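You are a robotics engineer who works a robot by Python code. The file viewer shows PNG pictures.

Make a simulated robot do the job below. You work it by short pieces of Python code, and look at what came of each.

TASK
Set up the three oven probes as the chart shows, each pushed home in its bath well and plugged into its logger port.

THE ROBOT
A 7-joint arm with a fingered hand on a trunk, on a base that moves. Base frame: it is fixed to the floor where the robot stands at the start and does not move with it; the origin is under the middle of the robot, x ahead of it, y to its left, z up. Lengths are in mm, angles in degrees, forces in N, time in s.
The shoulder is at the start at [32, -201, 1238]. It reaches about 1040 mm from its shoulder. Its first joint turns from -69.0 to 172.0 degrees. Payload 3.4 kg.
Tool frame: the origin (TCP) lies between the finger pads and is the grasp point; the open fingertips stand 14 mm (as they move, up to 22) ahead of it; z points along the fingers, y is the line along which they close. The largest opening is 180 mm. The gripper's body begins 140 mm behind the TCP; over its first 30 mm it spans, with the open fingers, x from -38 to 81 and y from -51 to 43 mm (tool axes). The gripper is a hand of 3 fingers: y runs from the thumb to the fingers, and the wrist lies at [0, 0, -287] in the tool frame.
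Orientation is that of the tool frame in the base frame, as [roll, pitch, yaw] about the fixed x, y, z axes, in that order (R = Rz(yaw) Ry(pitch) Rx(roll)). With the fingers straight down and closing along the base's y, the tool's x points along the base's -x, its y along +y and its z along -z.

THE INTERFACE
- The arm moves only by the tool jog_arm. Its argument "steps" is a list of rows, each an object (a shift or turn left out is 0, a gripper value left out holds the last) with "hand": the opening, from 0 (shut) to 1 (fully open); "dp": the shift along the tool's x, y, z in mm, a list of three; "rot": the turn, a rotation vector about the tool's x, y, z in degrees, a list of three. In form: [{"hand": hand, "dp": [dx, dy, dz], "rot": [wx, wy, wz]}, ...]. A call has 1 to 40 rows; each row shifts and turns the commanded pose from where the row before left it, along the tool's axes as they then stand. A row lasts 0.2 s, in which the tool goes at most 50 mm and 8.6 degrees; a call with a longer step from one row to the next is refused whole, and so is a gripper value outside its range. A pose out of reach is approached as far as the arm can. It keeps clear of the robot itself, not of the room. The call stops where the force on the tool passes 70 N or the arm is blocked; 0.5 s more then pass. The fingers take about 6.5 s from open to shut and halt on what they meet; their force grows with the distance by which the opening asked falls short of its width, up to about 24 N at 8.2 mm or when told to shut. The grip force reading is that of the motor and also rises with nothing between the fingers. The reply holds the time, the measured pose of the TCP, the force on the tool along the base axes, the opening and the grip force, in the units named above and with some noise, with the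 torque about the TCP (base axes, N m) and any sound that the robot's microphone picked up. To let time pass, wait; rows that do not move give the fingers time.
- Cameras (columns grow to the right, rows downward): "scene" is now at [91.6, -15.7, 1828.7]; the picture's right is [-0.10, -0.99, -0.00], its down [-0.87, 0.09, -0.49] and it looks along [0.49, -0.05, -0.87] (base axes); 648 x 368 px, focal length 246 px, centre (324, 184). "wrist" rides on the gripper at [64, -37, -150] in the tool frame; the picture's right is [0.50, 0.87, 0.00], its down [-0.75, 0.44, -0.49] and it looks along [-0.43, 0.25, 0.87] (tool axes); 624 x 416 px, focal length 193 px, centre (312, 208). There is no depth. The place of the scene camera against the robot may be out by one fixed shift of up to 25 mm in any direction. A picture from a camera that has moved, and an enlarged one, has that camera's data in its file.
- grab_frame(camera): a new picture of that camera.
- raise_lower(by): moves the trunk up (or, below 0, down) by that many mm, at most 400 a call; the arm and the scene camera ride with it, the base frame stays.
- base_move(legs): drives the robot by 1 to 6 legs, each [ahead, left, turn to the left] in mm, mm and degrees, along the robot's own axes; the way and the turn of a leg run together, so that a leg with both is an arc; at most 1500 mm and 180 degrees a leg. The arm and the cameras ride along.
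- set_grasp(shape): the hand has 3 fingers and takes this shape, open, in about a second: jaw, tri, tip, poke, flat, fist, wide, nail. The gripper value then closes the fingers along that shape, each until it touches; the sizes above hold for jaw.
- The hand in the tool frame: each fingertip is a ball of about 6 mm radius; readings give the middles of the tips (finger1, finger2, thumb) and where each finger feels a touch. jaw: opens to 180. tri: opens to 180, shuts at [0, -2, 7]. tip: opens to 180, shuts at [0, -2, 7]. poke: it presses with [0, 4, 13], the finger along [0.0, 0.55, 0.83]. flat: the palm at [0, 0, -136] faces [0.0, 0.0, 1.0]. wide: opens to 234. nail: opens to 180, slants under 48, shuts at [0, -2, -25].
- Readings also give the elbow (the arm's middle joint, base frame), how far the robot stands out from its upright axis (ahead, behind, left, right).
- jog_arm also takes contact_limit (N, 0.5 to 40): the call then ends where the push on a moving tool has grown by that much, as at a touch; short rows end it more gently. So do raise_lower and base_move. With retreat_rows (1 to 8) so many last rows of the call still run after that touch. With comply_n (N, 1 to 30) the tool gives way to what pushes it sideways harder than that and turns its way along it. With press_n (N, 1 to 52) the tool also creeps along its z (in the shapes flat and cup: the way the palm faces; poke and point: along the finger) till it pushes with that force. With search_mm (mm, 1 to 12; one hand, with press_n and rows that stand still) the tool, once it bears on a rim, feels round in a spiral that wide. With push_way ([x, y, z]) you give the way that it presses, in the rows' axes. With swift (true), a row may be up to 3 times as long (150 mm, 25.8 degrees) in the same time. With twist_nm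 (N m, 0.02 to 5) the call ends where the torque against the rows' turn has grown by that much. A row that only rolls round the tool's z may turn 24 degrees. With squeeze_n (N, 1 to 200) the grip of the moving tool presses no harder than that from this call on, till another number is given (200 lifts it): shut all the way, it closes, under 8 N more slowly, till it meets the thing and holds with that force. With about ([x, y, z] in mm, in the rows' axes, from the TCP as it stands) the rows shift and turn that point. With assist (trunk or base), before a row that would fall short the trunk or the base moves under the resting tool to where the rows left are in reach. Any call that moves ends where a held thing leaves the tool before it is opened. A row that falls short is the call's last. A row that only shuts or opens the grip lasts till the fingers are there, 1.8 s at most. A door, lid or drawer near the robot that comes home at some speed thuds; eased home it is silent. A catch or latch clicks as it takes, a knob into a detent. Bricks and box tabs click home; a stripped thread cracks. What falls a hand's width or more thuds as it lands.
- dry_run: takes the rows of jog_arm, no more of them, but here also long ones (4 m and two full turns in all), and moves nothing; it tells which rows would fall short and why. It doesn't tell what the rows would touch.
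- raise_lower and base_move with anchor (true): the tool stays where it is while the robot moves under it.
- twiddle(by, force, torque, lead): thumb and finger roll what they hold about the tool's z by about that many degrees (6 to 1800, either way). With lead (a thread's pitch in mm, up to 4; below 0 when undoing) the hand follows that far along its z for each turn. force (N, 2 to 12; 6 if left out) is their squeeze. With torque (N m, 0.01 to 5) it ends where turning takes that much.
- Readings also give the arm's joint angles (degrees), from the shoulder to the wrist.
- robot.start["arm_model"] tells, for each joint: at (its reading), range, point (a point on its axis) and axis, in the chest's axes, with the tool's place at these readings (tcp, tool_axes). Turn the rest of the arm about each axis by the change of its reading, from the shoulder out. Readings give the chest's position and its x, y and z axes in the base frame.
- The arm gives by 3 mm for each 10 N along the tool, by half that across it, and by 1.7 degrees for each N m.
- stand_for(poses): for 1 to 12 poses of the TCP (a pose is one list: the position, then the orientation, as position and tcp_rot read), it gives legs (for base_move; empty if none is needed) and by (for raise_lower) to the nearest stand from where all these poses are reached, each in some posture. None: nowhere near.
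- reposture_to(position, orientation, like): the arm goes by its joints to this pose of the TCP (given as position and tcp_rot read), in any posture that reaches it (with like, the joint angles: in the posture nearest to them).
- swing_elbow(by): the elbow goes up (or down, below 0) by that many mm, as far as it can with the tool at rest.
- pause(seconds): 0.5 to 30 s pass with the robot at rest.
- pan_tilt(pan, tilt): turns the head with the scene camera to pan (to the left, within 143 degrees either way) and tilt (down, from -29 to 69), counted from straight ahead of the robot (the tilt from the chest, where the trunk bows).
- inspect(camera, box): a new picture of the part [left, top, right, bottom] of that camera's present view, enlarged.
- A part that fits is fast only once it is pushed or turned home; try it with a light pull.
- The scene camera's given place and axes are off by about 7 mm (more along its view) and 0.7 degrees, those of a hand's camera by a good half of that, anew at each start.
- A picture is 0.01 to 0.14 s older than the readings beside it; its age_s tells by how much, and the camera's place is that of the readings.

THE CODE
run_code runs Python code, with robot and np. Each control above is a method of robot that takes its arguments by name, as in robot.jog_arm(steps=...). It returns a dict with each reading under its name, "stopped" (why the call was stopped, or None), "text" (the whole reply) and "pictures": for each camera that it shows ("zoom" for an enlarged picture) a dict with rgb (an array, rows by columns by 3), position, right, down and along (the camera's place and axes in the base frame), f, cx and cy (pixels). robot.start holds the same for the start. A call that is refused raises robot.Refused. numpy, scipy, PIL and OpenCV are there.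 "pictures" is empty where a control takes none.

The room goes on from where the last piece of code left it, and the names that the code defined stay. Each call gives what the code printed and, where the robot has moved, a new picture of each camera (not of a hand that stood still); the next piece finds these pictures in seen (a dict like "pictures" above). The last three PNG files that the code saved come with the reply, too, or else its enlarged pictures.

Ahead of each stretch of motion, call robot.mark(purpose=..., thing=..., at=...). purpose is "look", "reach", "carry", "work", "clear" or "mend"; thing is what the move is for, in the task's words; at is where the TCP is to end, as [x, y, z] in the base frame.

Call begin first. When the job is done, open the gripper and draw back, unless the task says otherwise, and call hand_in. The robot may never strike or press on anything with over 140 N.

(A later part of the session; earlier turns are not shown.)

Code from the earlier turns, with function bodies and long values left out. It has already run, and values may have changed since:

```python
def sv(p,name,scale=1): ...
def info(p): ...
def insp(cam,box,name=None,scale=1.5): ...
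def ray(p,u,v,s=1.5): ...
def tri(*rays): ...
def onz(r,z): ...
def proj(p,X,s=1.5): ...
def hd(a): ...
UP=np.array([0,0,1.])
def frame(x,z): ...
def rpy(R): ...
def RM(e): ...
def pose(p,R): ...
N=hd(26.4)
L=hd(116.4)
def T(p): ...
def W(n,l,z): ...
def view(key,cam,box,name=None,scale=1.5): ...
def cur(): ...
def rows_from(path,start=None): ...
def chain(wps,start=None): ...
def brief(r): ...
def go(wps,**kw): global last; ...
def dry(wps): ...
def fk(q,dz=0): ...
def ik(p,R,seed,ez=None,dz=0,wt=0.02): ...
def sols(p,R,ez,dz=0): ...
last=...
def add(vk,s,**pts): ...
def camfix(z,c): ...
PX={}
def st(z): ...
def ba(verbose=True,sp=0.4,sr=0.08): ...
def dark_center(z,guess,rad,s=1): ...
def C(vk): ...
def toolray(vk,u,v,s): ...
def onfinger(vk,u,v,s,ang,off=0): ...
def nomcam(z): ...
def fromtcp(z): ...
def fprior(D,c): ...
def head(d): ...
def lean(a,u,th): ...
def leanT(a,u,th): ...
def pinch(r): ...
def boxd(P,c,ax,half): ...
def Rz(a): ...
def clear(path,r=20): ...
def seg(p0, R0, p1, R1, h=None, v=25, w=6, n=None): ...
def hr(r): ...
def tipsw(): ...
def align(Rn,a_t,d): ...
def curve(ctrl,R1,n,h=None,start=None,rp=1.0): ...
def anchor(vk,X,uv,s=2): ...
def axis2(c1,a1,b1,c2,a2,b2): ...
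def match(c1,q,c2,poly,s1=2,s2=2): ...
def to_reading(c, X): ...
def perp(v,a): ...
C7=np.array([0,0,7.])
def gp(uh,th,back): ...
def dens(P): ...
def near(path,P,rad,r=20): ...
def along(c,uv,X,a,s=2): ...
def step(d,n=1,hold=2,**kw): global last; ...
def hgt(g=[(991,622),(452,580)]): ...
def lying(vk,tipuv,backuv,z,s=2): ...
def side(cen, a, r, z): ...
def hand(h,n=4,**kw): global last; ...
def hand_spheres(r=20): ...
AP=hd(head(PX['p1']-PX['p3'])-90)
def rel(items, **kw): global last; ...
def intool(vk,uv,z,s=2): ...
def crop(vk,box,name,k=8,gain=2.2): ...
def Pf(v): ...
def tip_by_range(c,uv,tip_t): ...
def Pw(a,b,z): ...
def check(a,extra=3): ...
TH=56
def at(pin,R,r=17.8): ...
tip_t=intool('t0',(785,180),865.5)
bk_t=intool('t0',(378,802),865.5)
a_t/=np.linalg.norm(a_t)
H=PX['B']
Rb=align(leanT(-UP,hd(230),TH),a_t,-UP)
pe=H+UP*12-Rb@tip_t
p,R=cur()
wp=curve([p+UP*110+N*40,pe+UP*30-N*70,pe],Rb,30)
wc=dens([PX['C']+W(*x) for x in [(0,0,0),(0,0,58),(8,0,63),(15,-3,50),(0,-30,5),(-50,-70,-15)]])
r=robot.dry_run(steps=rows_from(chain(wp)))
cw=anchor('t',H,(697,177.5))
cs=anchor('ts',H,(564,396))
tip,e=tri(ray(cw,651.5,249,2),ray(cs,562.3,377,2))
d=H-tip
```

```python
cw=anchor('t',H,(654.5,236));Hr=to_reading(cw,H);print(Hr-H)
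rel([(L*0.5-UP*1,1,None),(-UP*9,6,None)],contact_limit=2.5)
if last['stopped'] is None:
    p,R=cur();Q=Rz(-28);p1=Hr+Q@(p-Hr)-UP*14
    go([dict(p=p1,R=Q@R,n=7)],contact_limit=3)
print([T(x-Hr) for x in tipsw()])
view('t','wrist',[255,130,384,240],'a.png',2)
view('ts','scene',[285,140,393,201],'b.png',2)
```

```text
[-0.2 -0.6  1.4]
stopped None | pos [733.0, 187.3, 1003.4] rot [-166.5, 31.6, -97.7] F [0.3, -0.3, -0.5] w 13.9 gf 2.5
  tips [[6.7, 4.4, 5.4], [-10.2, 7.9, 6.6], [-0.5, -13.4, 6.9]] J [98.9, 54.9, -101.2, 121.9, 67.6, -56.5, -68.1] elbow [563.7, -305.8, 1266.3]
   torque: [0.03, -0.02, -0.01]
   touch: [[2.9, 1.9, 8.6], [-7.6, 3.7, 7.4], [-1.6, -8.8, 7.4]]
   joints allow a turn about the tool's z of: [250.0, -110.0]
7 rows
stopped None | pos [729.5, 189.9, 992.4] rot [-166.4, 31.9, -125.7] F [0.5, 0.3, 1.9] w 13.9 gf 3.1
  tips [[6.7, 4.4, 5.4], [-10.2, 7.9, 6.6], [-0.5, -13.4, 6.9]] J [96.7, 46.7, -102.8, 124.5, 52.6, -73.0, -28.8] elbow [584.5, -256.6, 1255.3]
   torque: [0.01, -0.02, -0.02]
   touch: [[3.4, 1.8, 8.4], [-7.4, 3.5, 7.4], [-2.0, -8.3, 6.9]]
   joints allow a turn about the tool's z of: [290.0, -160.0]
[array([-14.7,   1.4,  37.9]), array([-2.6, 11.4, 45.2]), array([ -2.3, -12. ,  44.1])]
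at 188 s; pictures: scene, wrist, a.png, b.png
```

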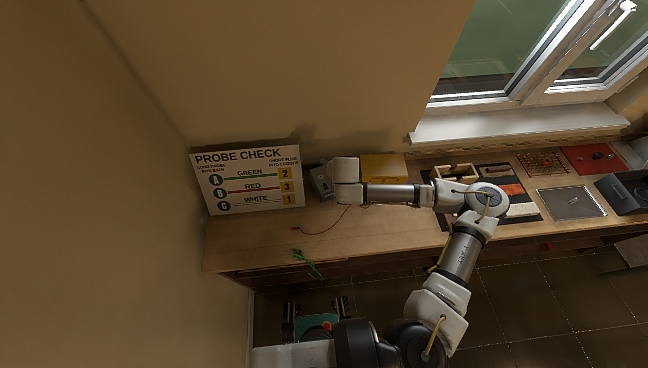

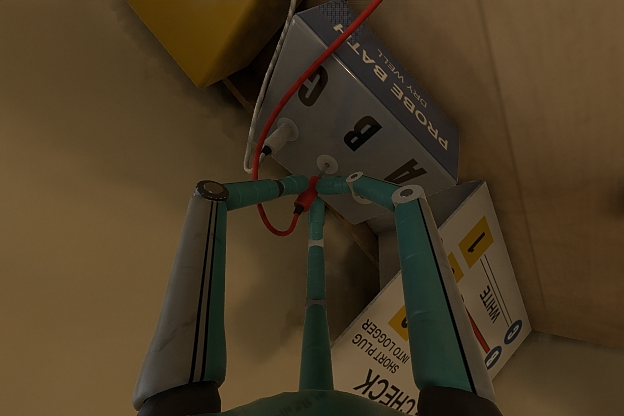

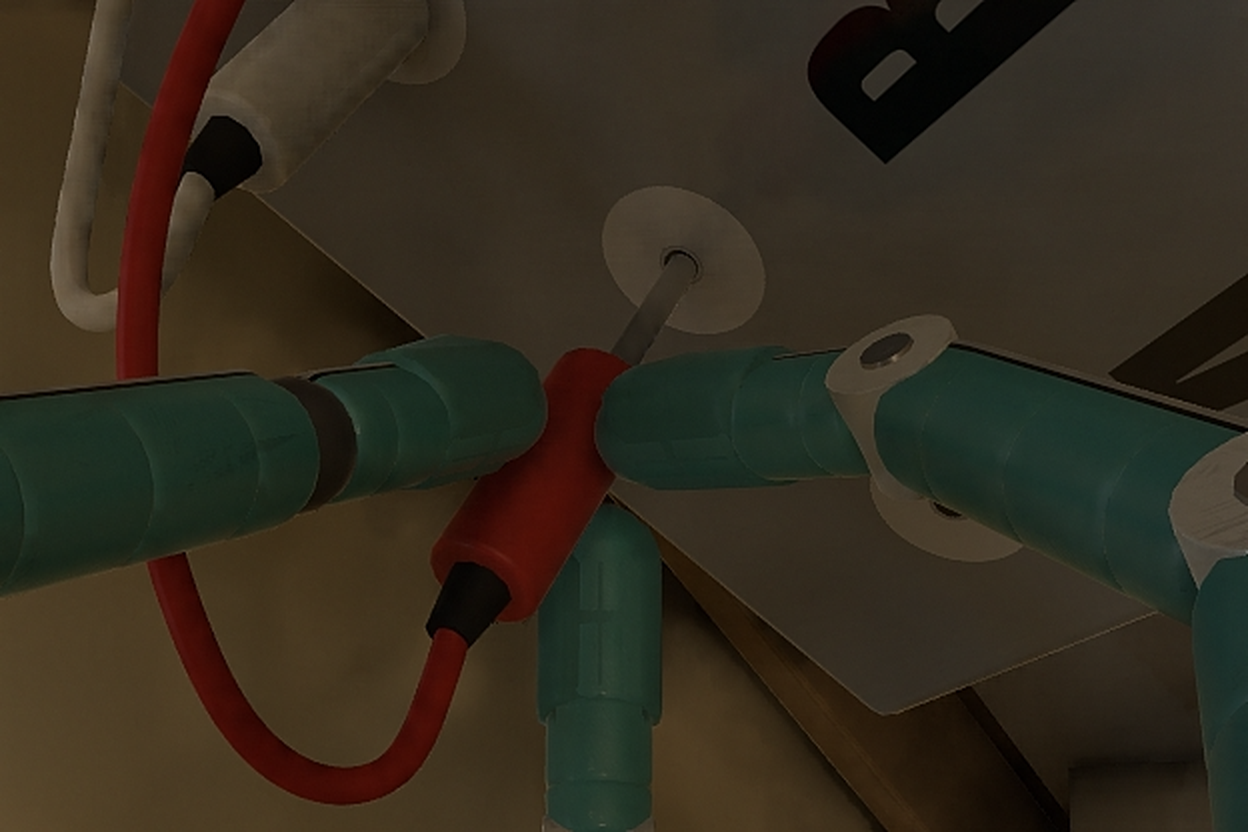

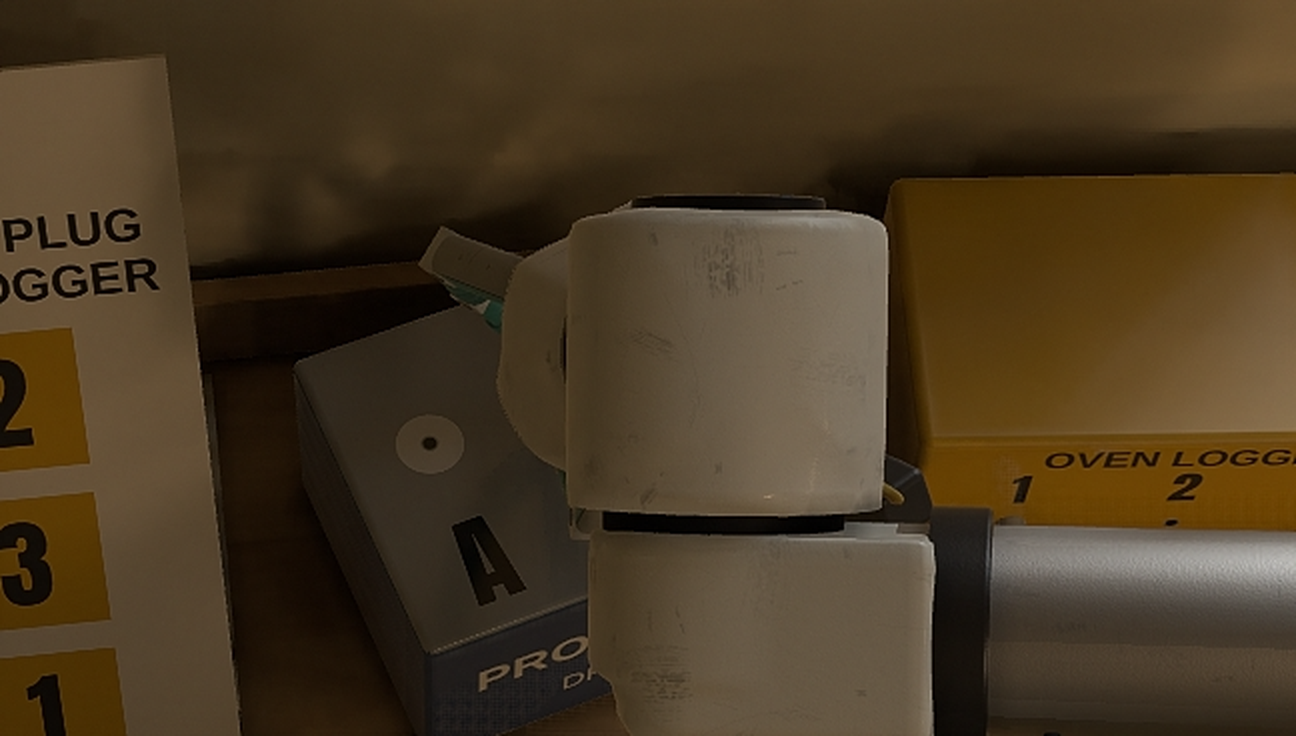

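```python
cw=anchor('t',H,(681,265));Hr=to_reading(cw,H);print(Hr-H,along(cw,(483,580),H,UP))
p,R=cur();Rc=leanT(-UP,hd(195),68);pc=Hr+UP*44-Rc@C7
robot.mark(purpose='work',thing='red probe',at=(pc-UP*22).tolist())
go([dict(p=p+UP*1,R=R,h=21/180,n=2),dict(p=pc,R=Rc,n=4),dict(p=pc,h=4/180,n=5)],squeeze_n=8)
print([T(x-Hr) for x in tipsw()])
def three(): 
    tt=last.get('touch');return bool(tt) and all(isinstance(t,(list,tuple)) for t in tt)
view('t0','wrist',[255,130,384,240],'b.png',2)
if three():
    step(-UP*24,n=10,hold=1,contact_limit=12)
    for i in range(5):
        if 'snap' in last['text'] or last['contact_force'][2]>13: break
        step(-UP*2.5,n=1,hold=1)
view('t','wrist',[255,130,384,240],'a.png',2)
```

```text
[-0.2 -1.7  1.2] (np.float64(59.4), array([-0.5,  1.1, -0. ]))
11 rows
stopped None | pos [739.6, 195.0, 994.0] rot [-168.9, 18.6, -133.2] F [-0.2, -0.5, -0.1] w 13.1 gf 4.9
  tips [[11.0, 6.2, 6.6], [-10.5, 5.5, 6.2], [-0.4, -10.4, 5.9]] J [100.4, 38.1, -100.0, 112.0, 72.2, -81.3, -33.2] elbow [597.4, -198.1, 1277.8]
   mean force: [-0.5, -0.1, -0.18]
   torque: [0.0, 0.03, -0.03]
   touch: [[7.8, 3.6, 8.0], [-6.0, 2.9, 6.2], [0.2, -6.8, 5.5]]
   joints allow a turn about the tool's z of: [210.0, -140.0]
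[array([-8.5,  2.7, 37.8]), array([10.6,  9.1, 45.2]), array([ 6.1, -9.2, 45.2])]
[ 747.9 -154.7  974.6] F [-2.4, -0.8, 6.0] gf 7.8 w 12.9 None None
[ 747.7 -154.8  971.3] F [-2.2, -0.1, 4.8] gf 8.0 w 12.9 None None
[ 747.6 -153.4  968.4] F [-2.3, -0.4, 4.8] gf 8.2 w 13.4 None None
[ 747.4 -155.1  966.4] F [-1.6, 0.5, 6.3] gf 8.0 w 13.4 snap None
at 197 s; pictures: scene, wrist, b.png, a.png
```

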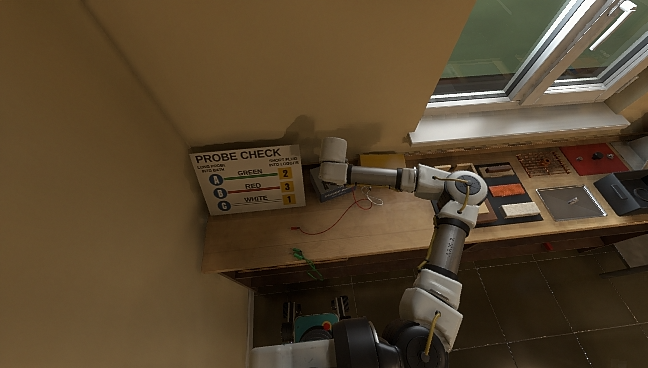

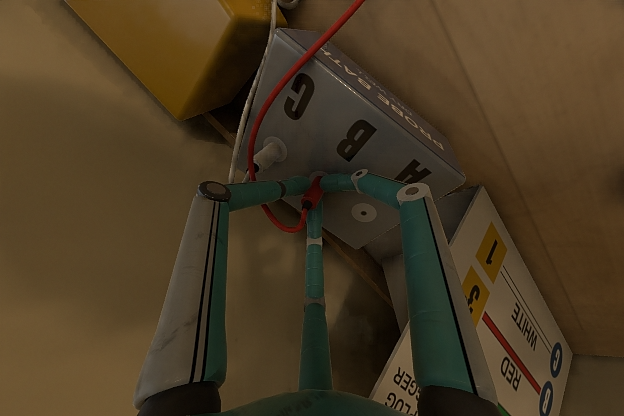

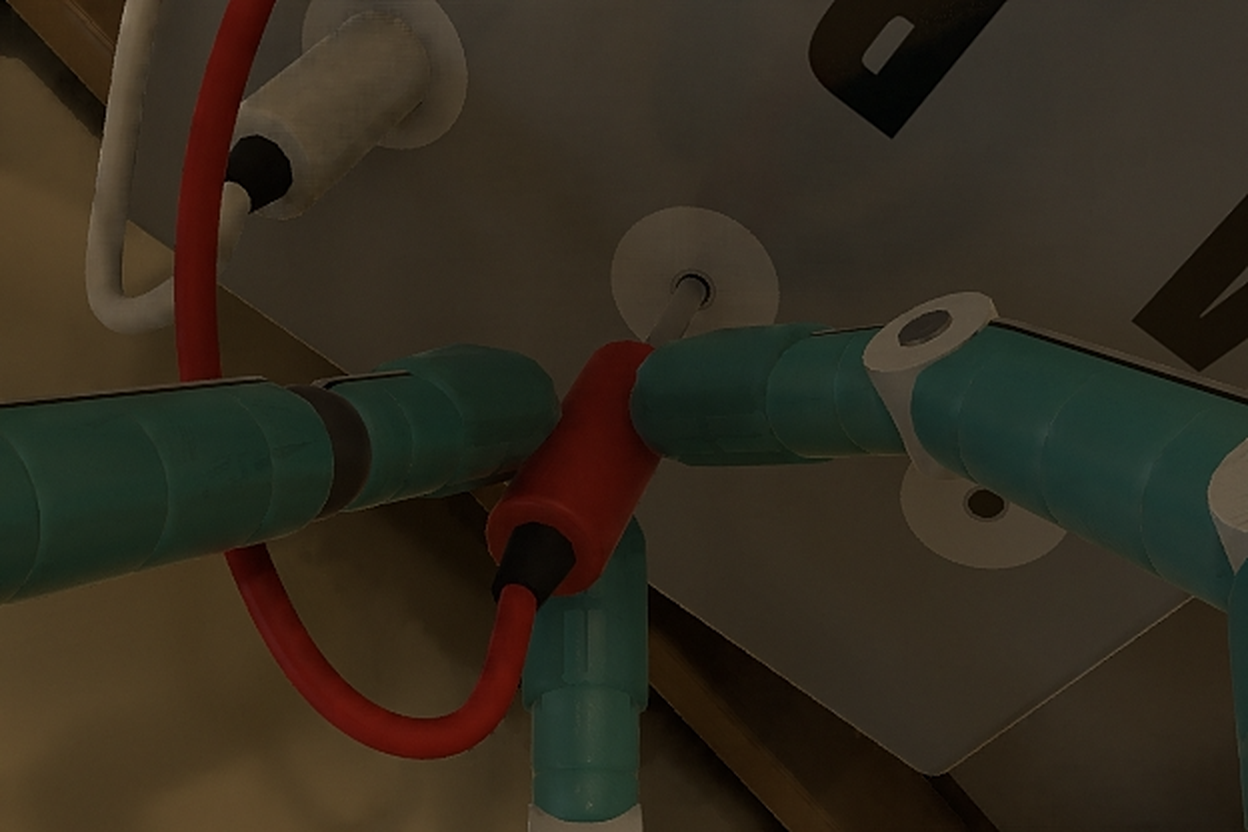

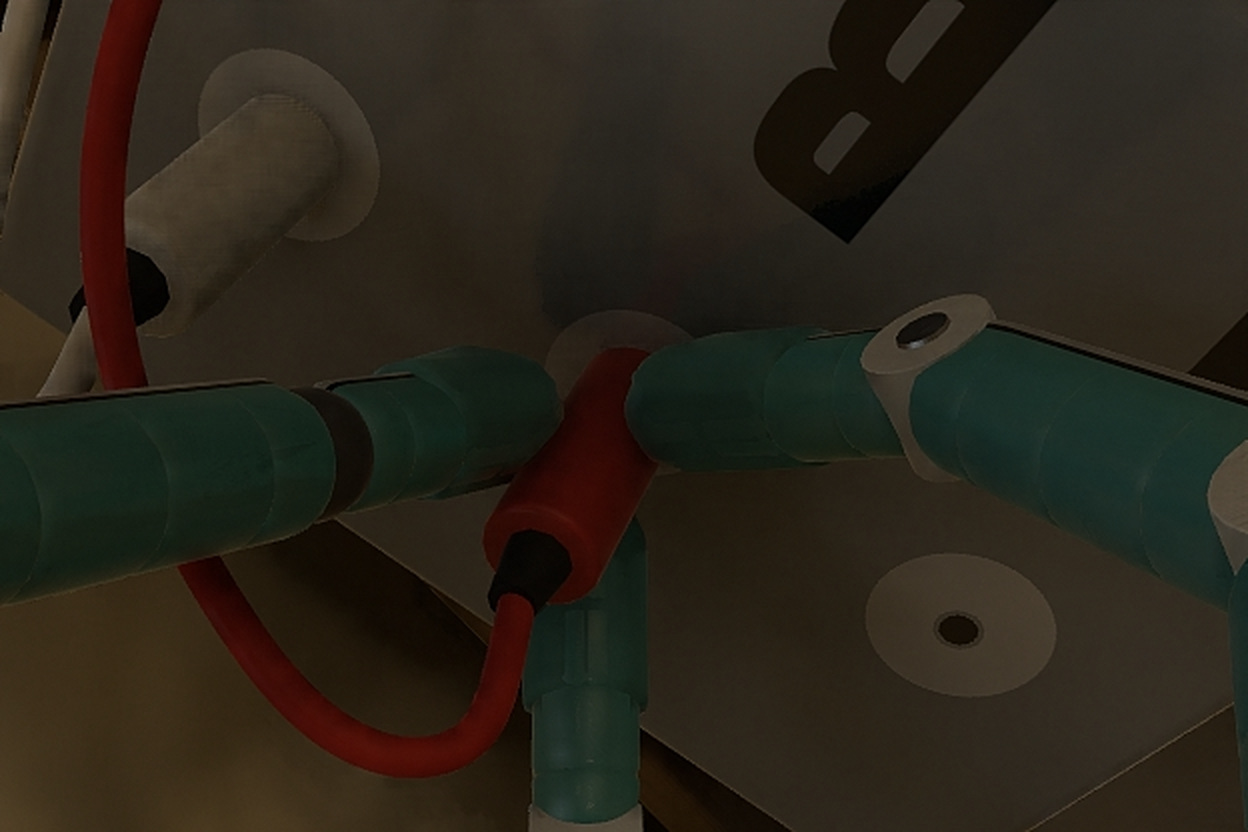

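```python
ok=check(-UP,extra=6)
if ok:
    robot.mark(purpose='clear',thing='red probe',at=(cur()[0]+hd(185)*50+UP*50).tolist())
    rel([(-UP*1,1,24),(0,2,None),(hd(190)*20+UP*15,3,None),(hd(180)*30+UP*35,3,None)],squeeze_n=2.7)
view('t','wrist',[200,120,384,260],'a.png',2)
view('ts','scene',[270,200,378,261],'b.png',2)
```

```text
[ 747.  -153.9  964.6] F [-2.0, 0.01, 11.78] gf 8.2 w 14.2 None None
[ 748.4 -155.1  964.7] F [-0.34, 0.91, 5.23] gf 8.2 w 13.8 None None
[ 747.7 -154.8  964.9] F [0.01, 0.5, 2.53] gf 7.5 w 12.9 None None
[ 747.6 -154.7  965.4] F [-0.08, 0.3, 0.2] gf 7.8 w 12.8 None None
[ 746.8 -154.8  967. ] F [-0.43, -0.23, 0.16] gf 7.8 w 12.5 None None
[ 747.9 -154.5  968. ] F [-0.82, -0.25, -0.1] gf 5.6 w 12.3 None None
[ 748.5 -154.2  968. ] F [-0.82, 0.66, 0.27] gf 5.5 w 13.1 None None
[ 748.7 -155.8  970. ] F [-1.28, 0.3, 0.08] gf 5.7 w 13.1 None None
[ 748.1 -155.3  972.6] F [-1.11, 1.09, 0.06] gf 5.8 w 13.1 None None
pull -0.06
at 207 s; pictures: scene, wrist, a.png, b.png
```

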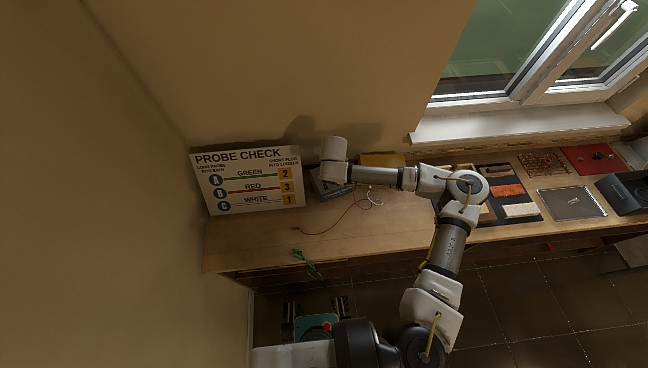

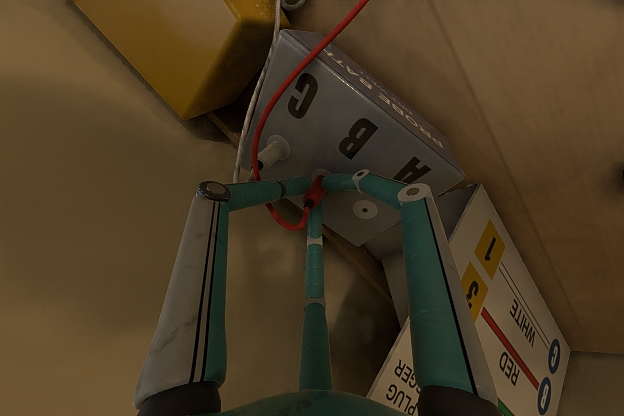

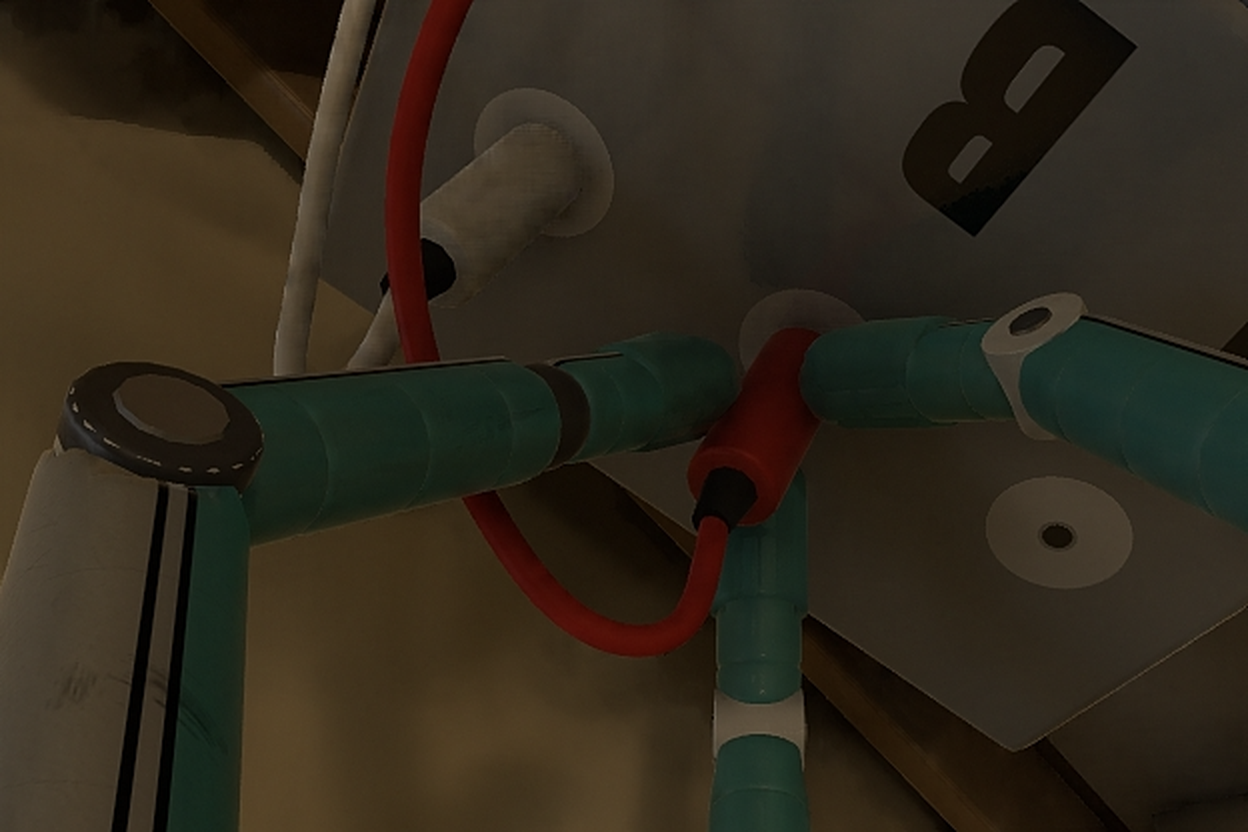

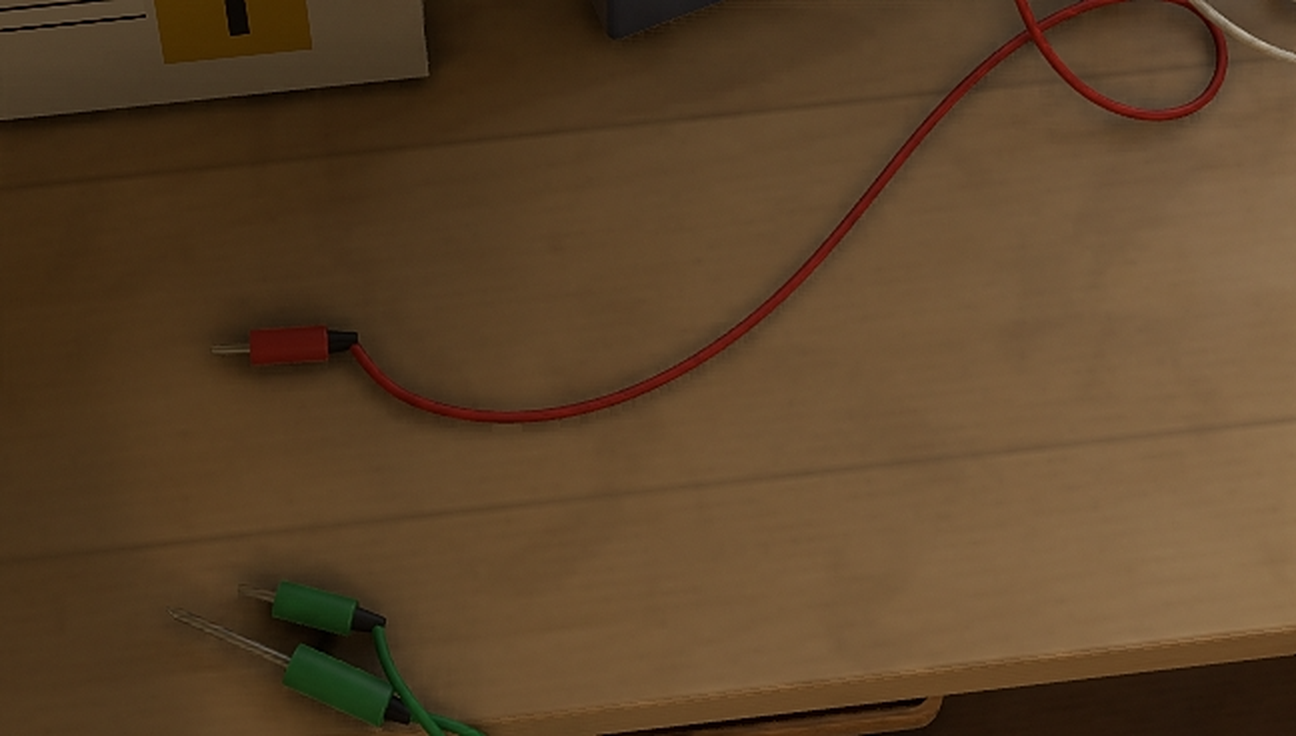

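```python
robot.mark(purpose='work',thing='red probe',at=(cur()[0]-UP*8).tolist())
step(UP*26+np.array([-0.8,0.5,0]),n=5,hold=1,squeeze_n=9)
step(-UP*36,n=12,hold=1)
for i in range(6):
    if last['contact_force'][2]>14.5: break
    step(-UP*3,n=2,hold=1)
def check(a,extra=1):
    F=-step(a*extra,n=1,hold=4)@a;z0=cur()[0]@a
    F=-step(-a*max(F-2,1)*0.6,n=3,hold=2)@a
    for i in range(7):
        if F<-1.2 or z0-cur()[0]@a>4.5: break
        F=-step(-a*max(1.2,F*0.6),hold=3)@a
    print('pull',-F);return F<-1.2
ok=check(-UP)
if ok:
    robot.mark(purpose='clear',thing='red probe',at=(cur()[0]+hd(185)*50+UP*50).tolist())
    rel([(-UP*1,1,24),(0,2,None),(hd(190)*20+UP*15,3,None),(hd(180)*30+UP*35,3,None)],squeeze_n=2.7)
view('t','wrist',[200,120,384,260],'a.png',2)
view('ts','scene',[270,200,378,261],'b.png',2)
```

```text
[ 746.5 -155.   998.1] F [-0.3, 0.3, -0.4] gf 5.9 w 11.5 pop None
[ 745.7 -155.3  966. ] F [-0.1, 0.1, 8.1] gf 9.4 w 12.5 snap None
[ 745.8 -155.2  965.6] F [-1.7, 0.5, 12.3] gf 9.0 w 12.5 None None
[ 746.8 -154.1  965.5] F [-2.2, -1.0, 15.5] gf 9.2 w 12.9 None None
[ 746.6 -154.2  963.4] F [-2.6, -1.09, 16.48] gf 9.0 w 13.9 None None
[ 747.1 -155.8  965.1] F [-0.77, 0.35, 4.68] gf 9.4 w 13.2 None None
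[ 746.8 -154.8  966. ] F [1.43, 2.28, 1.22] gf 8.9 w 12.1 None None
[ 748.  -155.4  966.3] F [0.64, 2.12, -1.84] gf 9.3 w 11.7 None None
pull 1.84
stopped None | pos [688.1, 189.1, 1016.0] rot [-168.8, 18.7, -133.0] F [-1.0, 0.4, -0.4] w 23.8 gf 0.1
  tips [[15.6, 8.8, 6.3], [-16.0, 8.6, 6.9], [0.6, -17.5, 7.0]] J [102.9, 39.1, -99.0, 120.7, 74.0, -84.9, -26.5] elbow [591.1, -203.6, 1296.3]
   torque: [-0.02, 0.03, -0.01]
   joints allow a turn about the tool's z of: [210.0, -140.0]
at 220 s; pictures: scene, wrist, a.png, b.png
```

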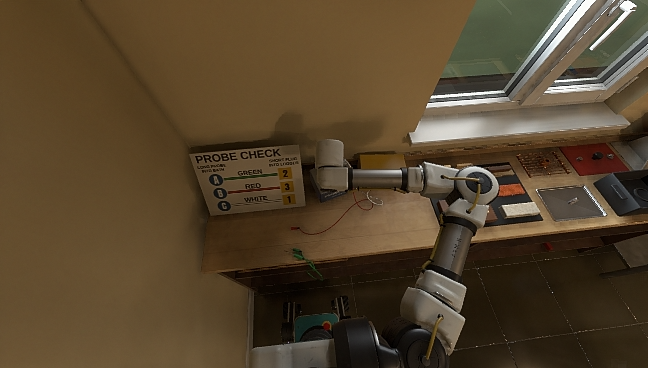

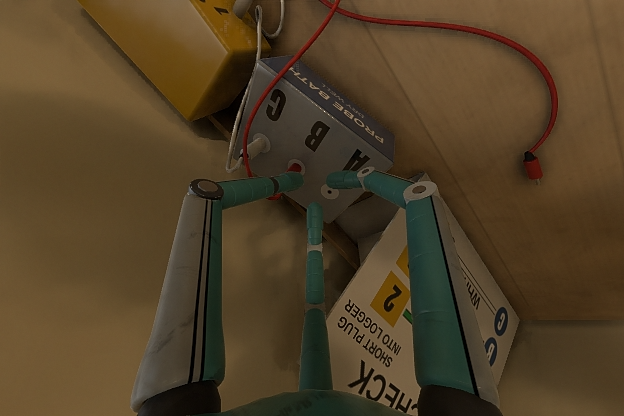

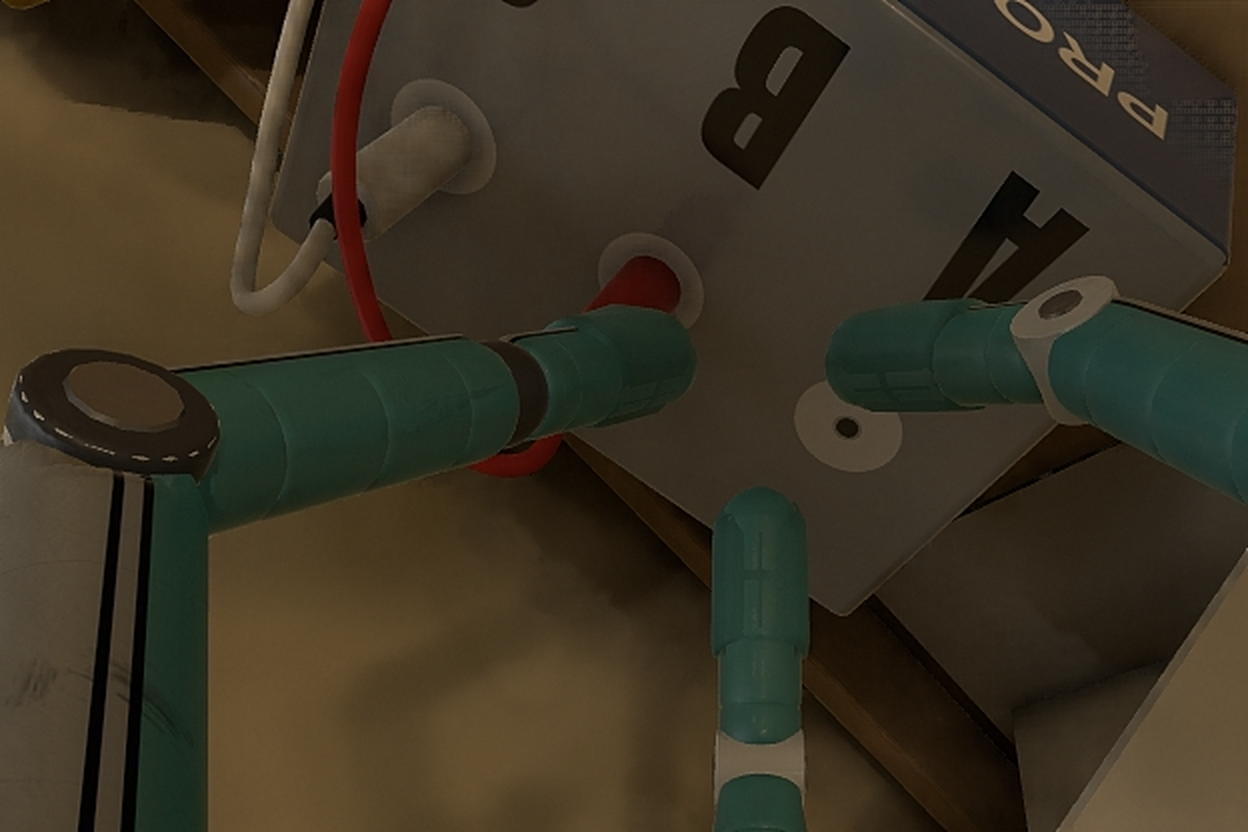

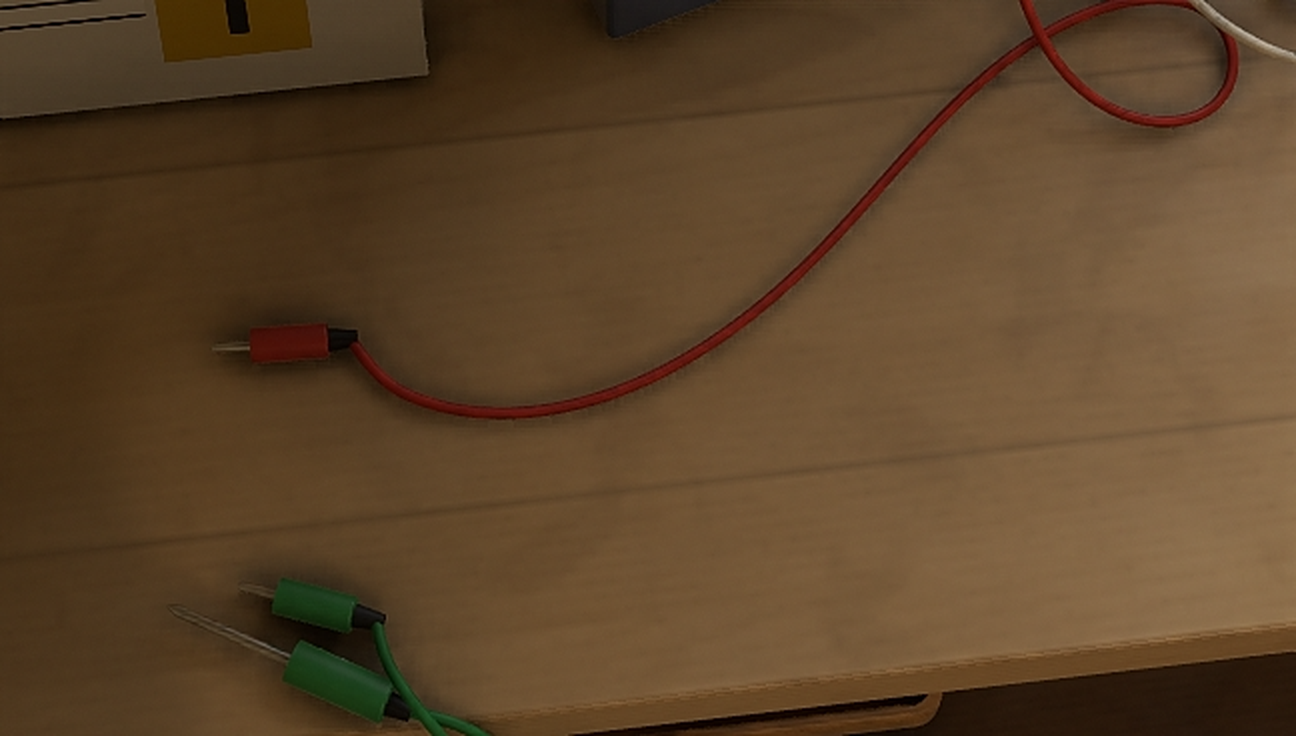

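```python
zp=864.8
b2,a2=lying('ts',(213,349),(328,341),zp);b2=b2-N*2.5
TH=57;Rl=leanT(a2,UP,TH);pin=b2+a2*8;pin[2]=867.3;tg=pin-Rl@pinch(17.5)
robot.mark(purpose='reach',thing='red plug',at=tg.tolist())
p,R=cur()
wp=curve([p-N*80+L*50,tg+UP*80,tg+UP*14],Rl,22,h=22/180)
print(clear(chain(wp)))
r=robot.dry_run(steps=rows_from(chain(wp)));print(r['text'][:100])
if r['text'].startswith('every'):
    go(wp)
    view('t','wrist',[255,160,359,229],'a.png',2)
    view('ts','scene',[270,140,450,260],'b.png',2)
```

```text
ts tip [551.3  53.1 864.8] back [549.9  13.9 864.8] len 39.2 head 114.4
{'table': (14.3, 21, 15), 'bath': (41.2, 7, 30), 'logger': (134.0, 0, 33), 'wall': (106.2, 0, 19), 'chart': (47.7, 0, 24)}
every row is in reach
fingertips at the last pose, as now bent (base frame): [[474.0, 277.0, 904.0],
22 rows
stopped None | pos [481.0, 262.6, 892.4] rot [142.8, -46.5, 160.6] F [-0.6, -0.4, -0.6] w 22.2 gf 0.0
  tips [[15.2, 9.2, 7.2], [-15.0, 9.3, 7.3], [-0.4, -17.4, 6.6]] J [65.7, 54.5, -87.6, 126.9, 91.4, -30.9, 29.5] elbow [544.8, -312.8, 1132.2]
   torque: [0.01, -0.05, 0.01]
   joints allow a turn about the tool's z of: [190.0, -200.0]
at 225 s; pictures: scene, wrist, a.png, b.png
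```

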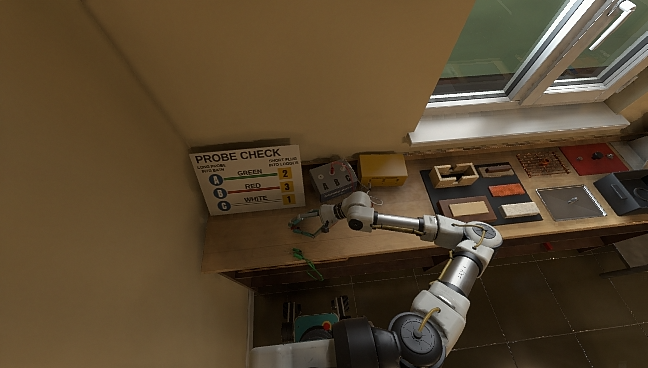

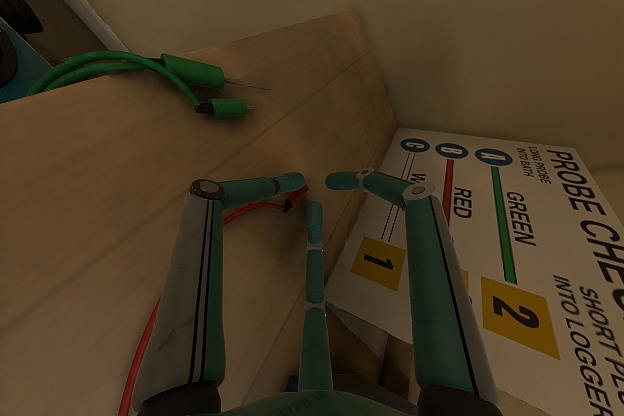

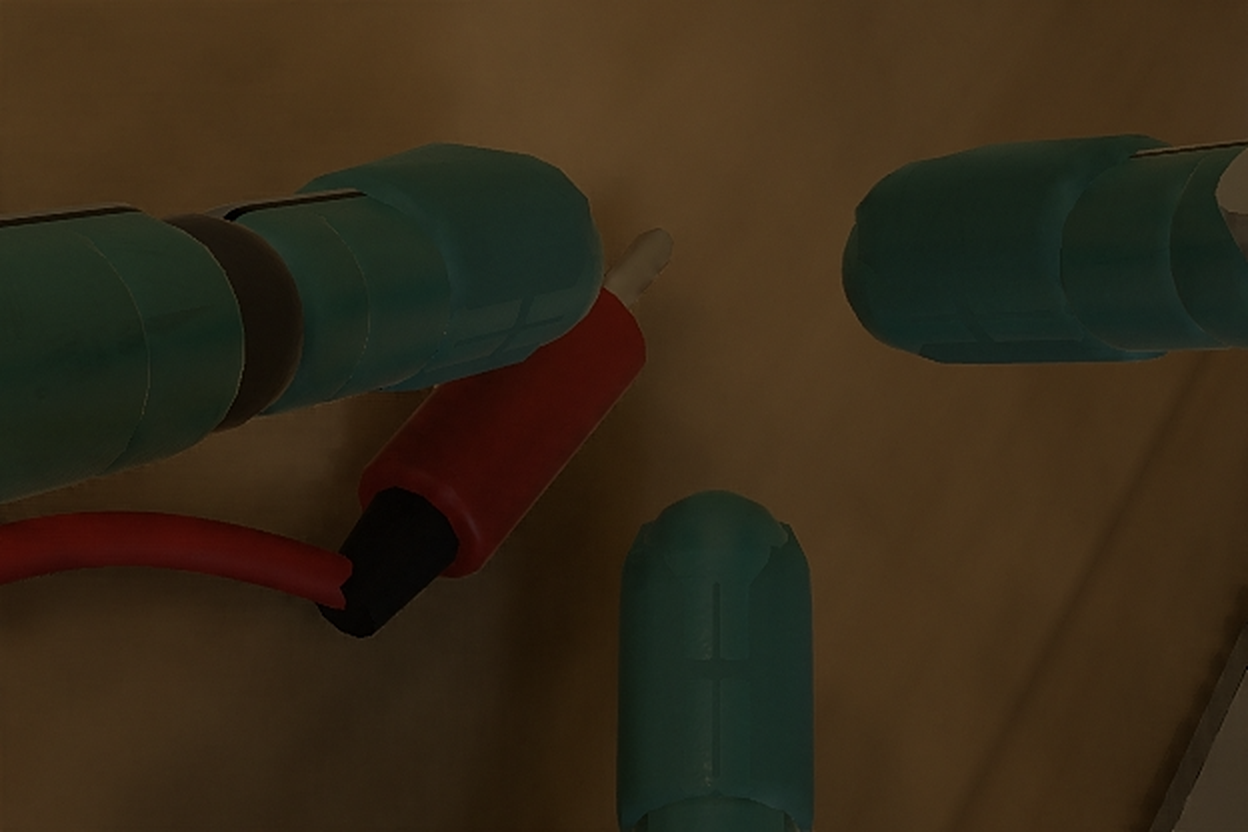

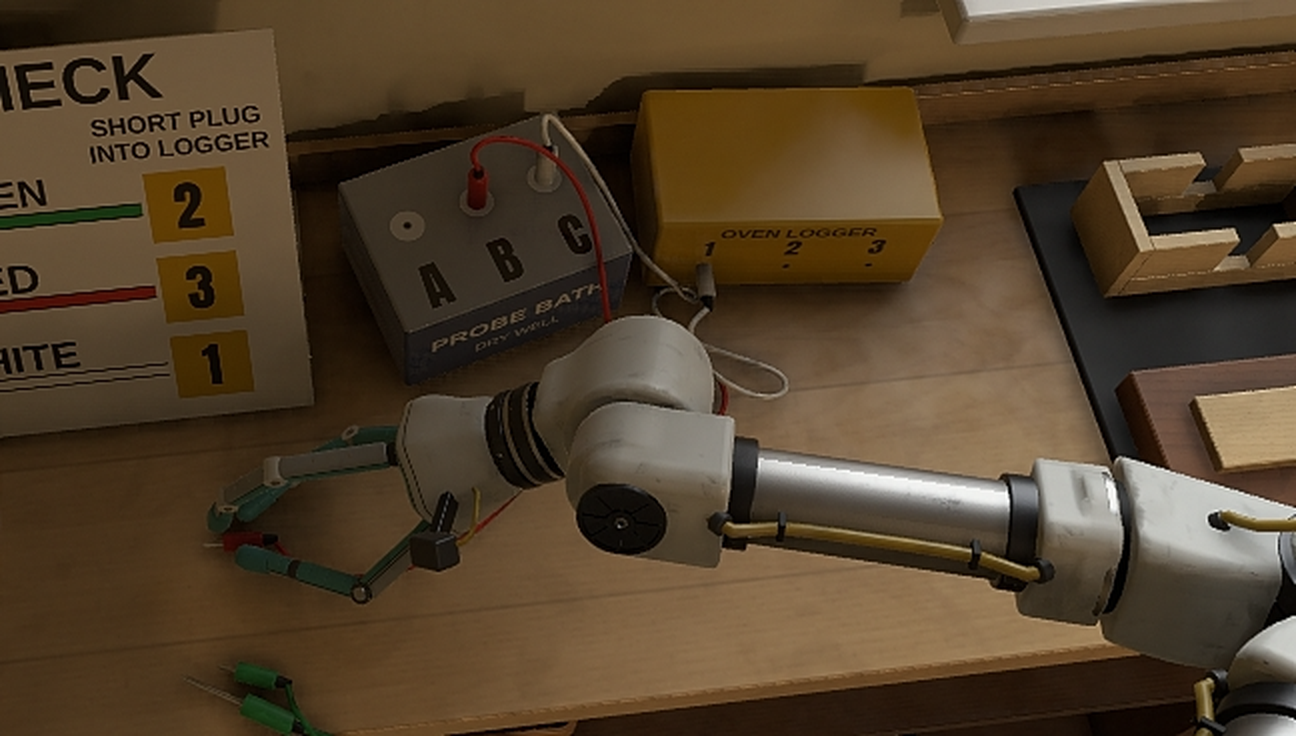

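```python
b1,a1=lying('t',(664,233),(424,518),zp)
pin=b1+a1*7.5;pin[2]=867.3;tg=pin-Rl@pinch(17.5)
go([dict(p=tg+UP*4,R=Rl,n=3),dict(p=tg-UP*4,v=0.6)],contact_limit=2.5)
print([T(x) for x in tipsw()],T(pin))
view('t1','wrist',[260,145,364,214],'b.png',2)
if last['stopped'] and tipsw()[1:,2].max()<868.8:
    rel([(-UP*2,2,17),(-UP*2,2,13),(0,3,None)],squeeze_n=2.7)
    print([T(x) for x in tipsw()])
    view('t0','wrist',[260,145,364,214],'a.png',2)
```

```text
t tip [548.6  53.8 864.8] back [547.6  14.5 864.8] len 39.3 head 114.9
17 rows
stopped stopped in row 16: the force on the tool changed by as much as was asked; the commanded pose now lies on the row's line, as far along as the tool got | pos [482.0, 261.3, 877.6] rot [142.3, -46.9, 161.0] F [-0.8, -0.2, 1.5] w 22.7 gf 0.2
  tips [[15.2, 9.2, 7.2], [-15.0, 9.3, 7.3], [-0.4, -17.4, 6.6]] J [64.0, 54.1, -87.7, 125.4, 92.2, -29.9, 26.9] elbow [540.2, -310.2, 1123.4]
   torque: [0.02, 0.0, 0.02]
   touch: [-, -, [-4.1, -17.6, 14.2]]
   joints allow a turn about the tool's z of: [200.0, -190.0]
   stopped in row 16: the force on the tool changed by as much as was asked; the commanded pose now lies on the row's line, as far along as the tool got
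[array([548.9,  35.4, 888.7]), array([563.5,  20.8, 866.6]), array([533. ,  21. , 866.5])] [547.8  22.  867.3]
stopped None | pos [481.7, 261.4, 876.6] rot [142.3, -47.0, 161.0] F [-1.3, -0.6, 4.4] w 13.8 gf 3.1
  tips [[6.8, 4.4, 6.2], [-8.8, 6.3, 5.5], [0.2, -12.2, 6.1]] J [63.7, 54.0, -87.6, 125.1, 92.6, -29.8, 26.2] elbow [540.8, -309.2, 1119.7]
   mean force: [-1.0, -0.58, 3.75]
   torque: [-0.01, 0.05, -0.02]
   touch: [-, [-8.3, 1.8, 6.9], [-3.4, -9.5, 10.2]]
   joints allow a turn about the tool's z of: [200.0, -190.0]
[array([548.5,  29.5, 880.1]), array([557.6,  21.8, 869.8]), array([537.1,  22.3, 868.4])]
at 231 s; pictures: scene, wrist, b.png, a.png
```

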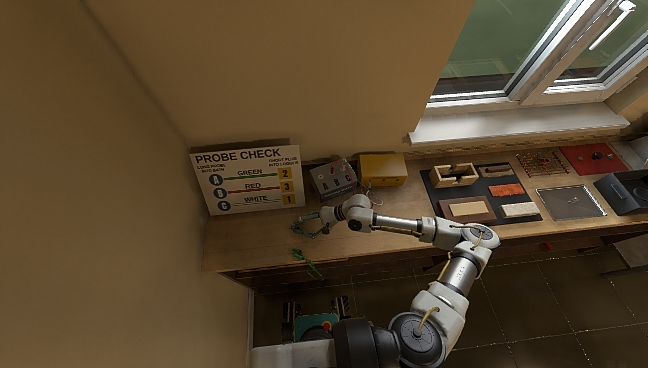

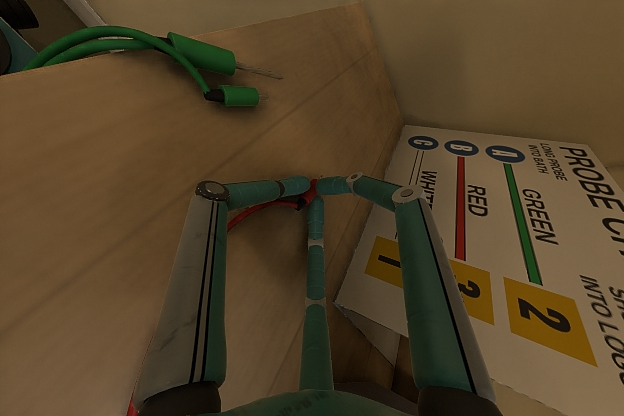

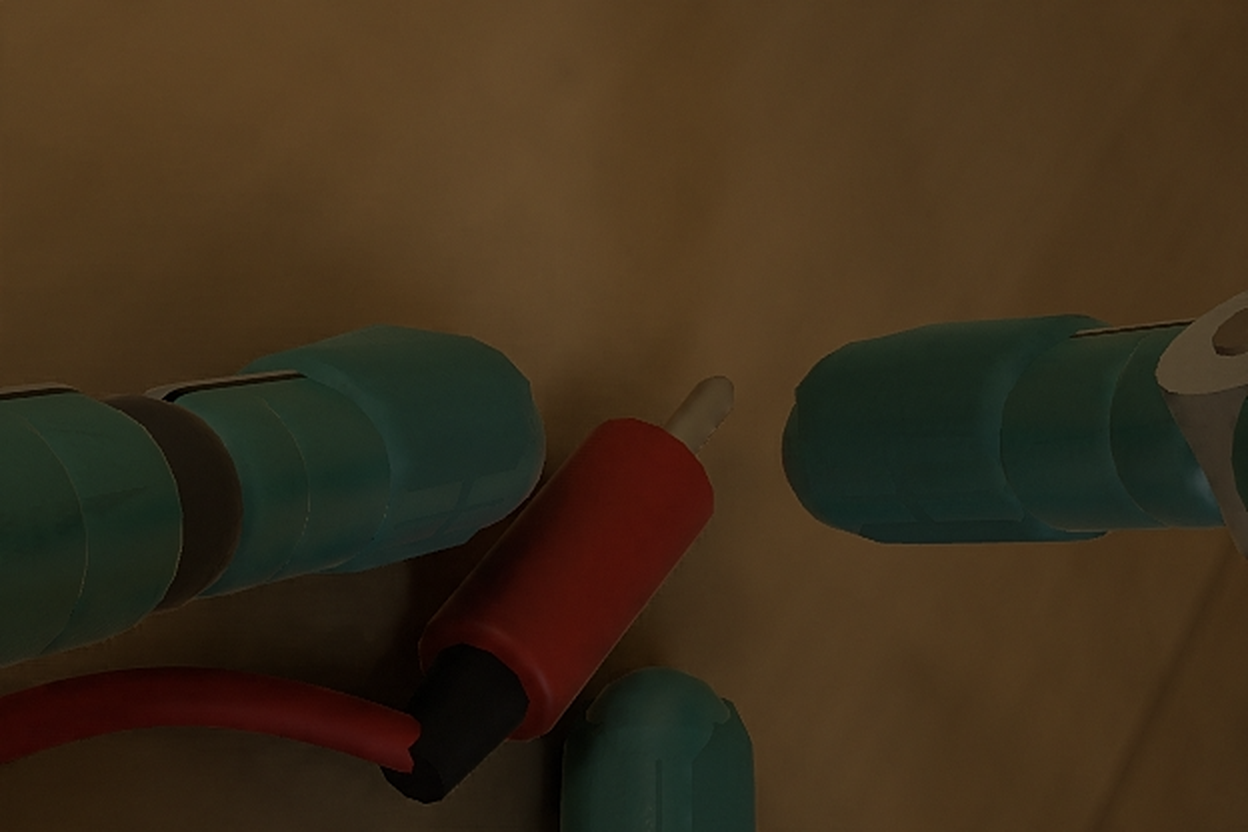

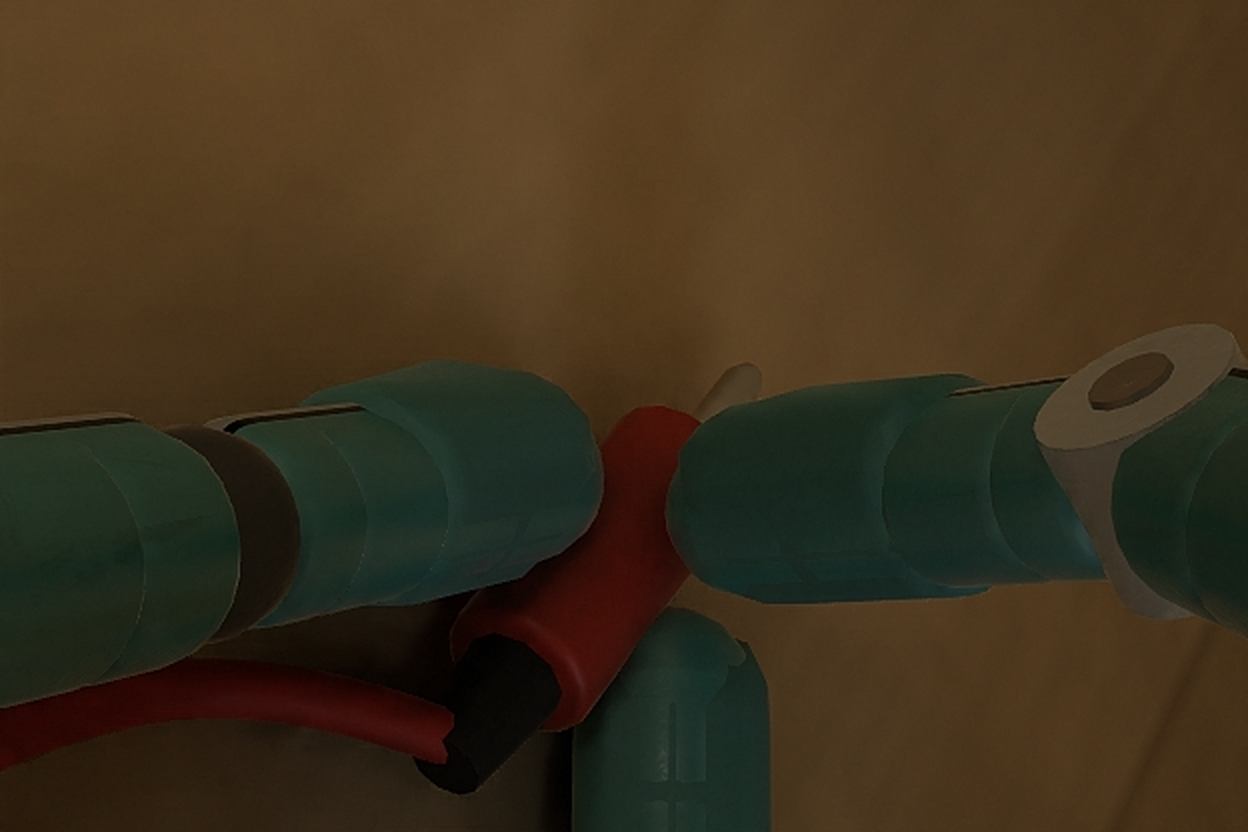

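```python
tip_t=intool('t0',(752,366),zp); bk_t=intool('t0',(517,666),zp)
a_t=(tip_t-bk_t)/np.linalg.norm(tip_t-bk_t);print(tip_t,bk_t,np.linalg.norm(tip_t-bk_t),a_t)
robot.mark(purpose='carry',thing='red plug to logger port 3',at=(PX['p3']-AP*38+UP*12).tolist())
rel([(UP*1.5,2,10),(UP*4,2,None),(UP*20,4,None)])
view('t1','wrist',[260,145,364,214],'a.png',2)
view('t1s','scene',[170,120,470,290],'b.png',2)
```

```text
[ 8.2  4.7 35.1] [-10.7  -5.8   1.4] 39.97930650521937 [0.5 0.3 0.8]
stopped None | pos [481.1, 262.2, 898.7] rot [142.3, -46.9, 161.0] F [0.7, -0.3, -0.4] w 13.8 gf 3.0
  tips [[6.8, 4.4, 6.2], [-11.7, 5.3, 6.0], [0.1, -11.9, 7.3]] J [65.4, 54.9, -86.4, 127.3, 92.1, -31.3, 29.3] elbow [540.2, -316.3, 1130.8]
   torque: [-0.02, -0.01, -0.04]
   touch: [-, [-8.6, 0.4, 6.6], [-3.2, -8.5, 7.1]]
   joints allow a turn about the tool's z of: [190.0, -200.0]
at 233 s; pictures: scene, wrist, a.png, b.png
```

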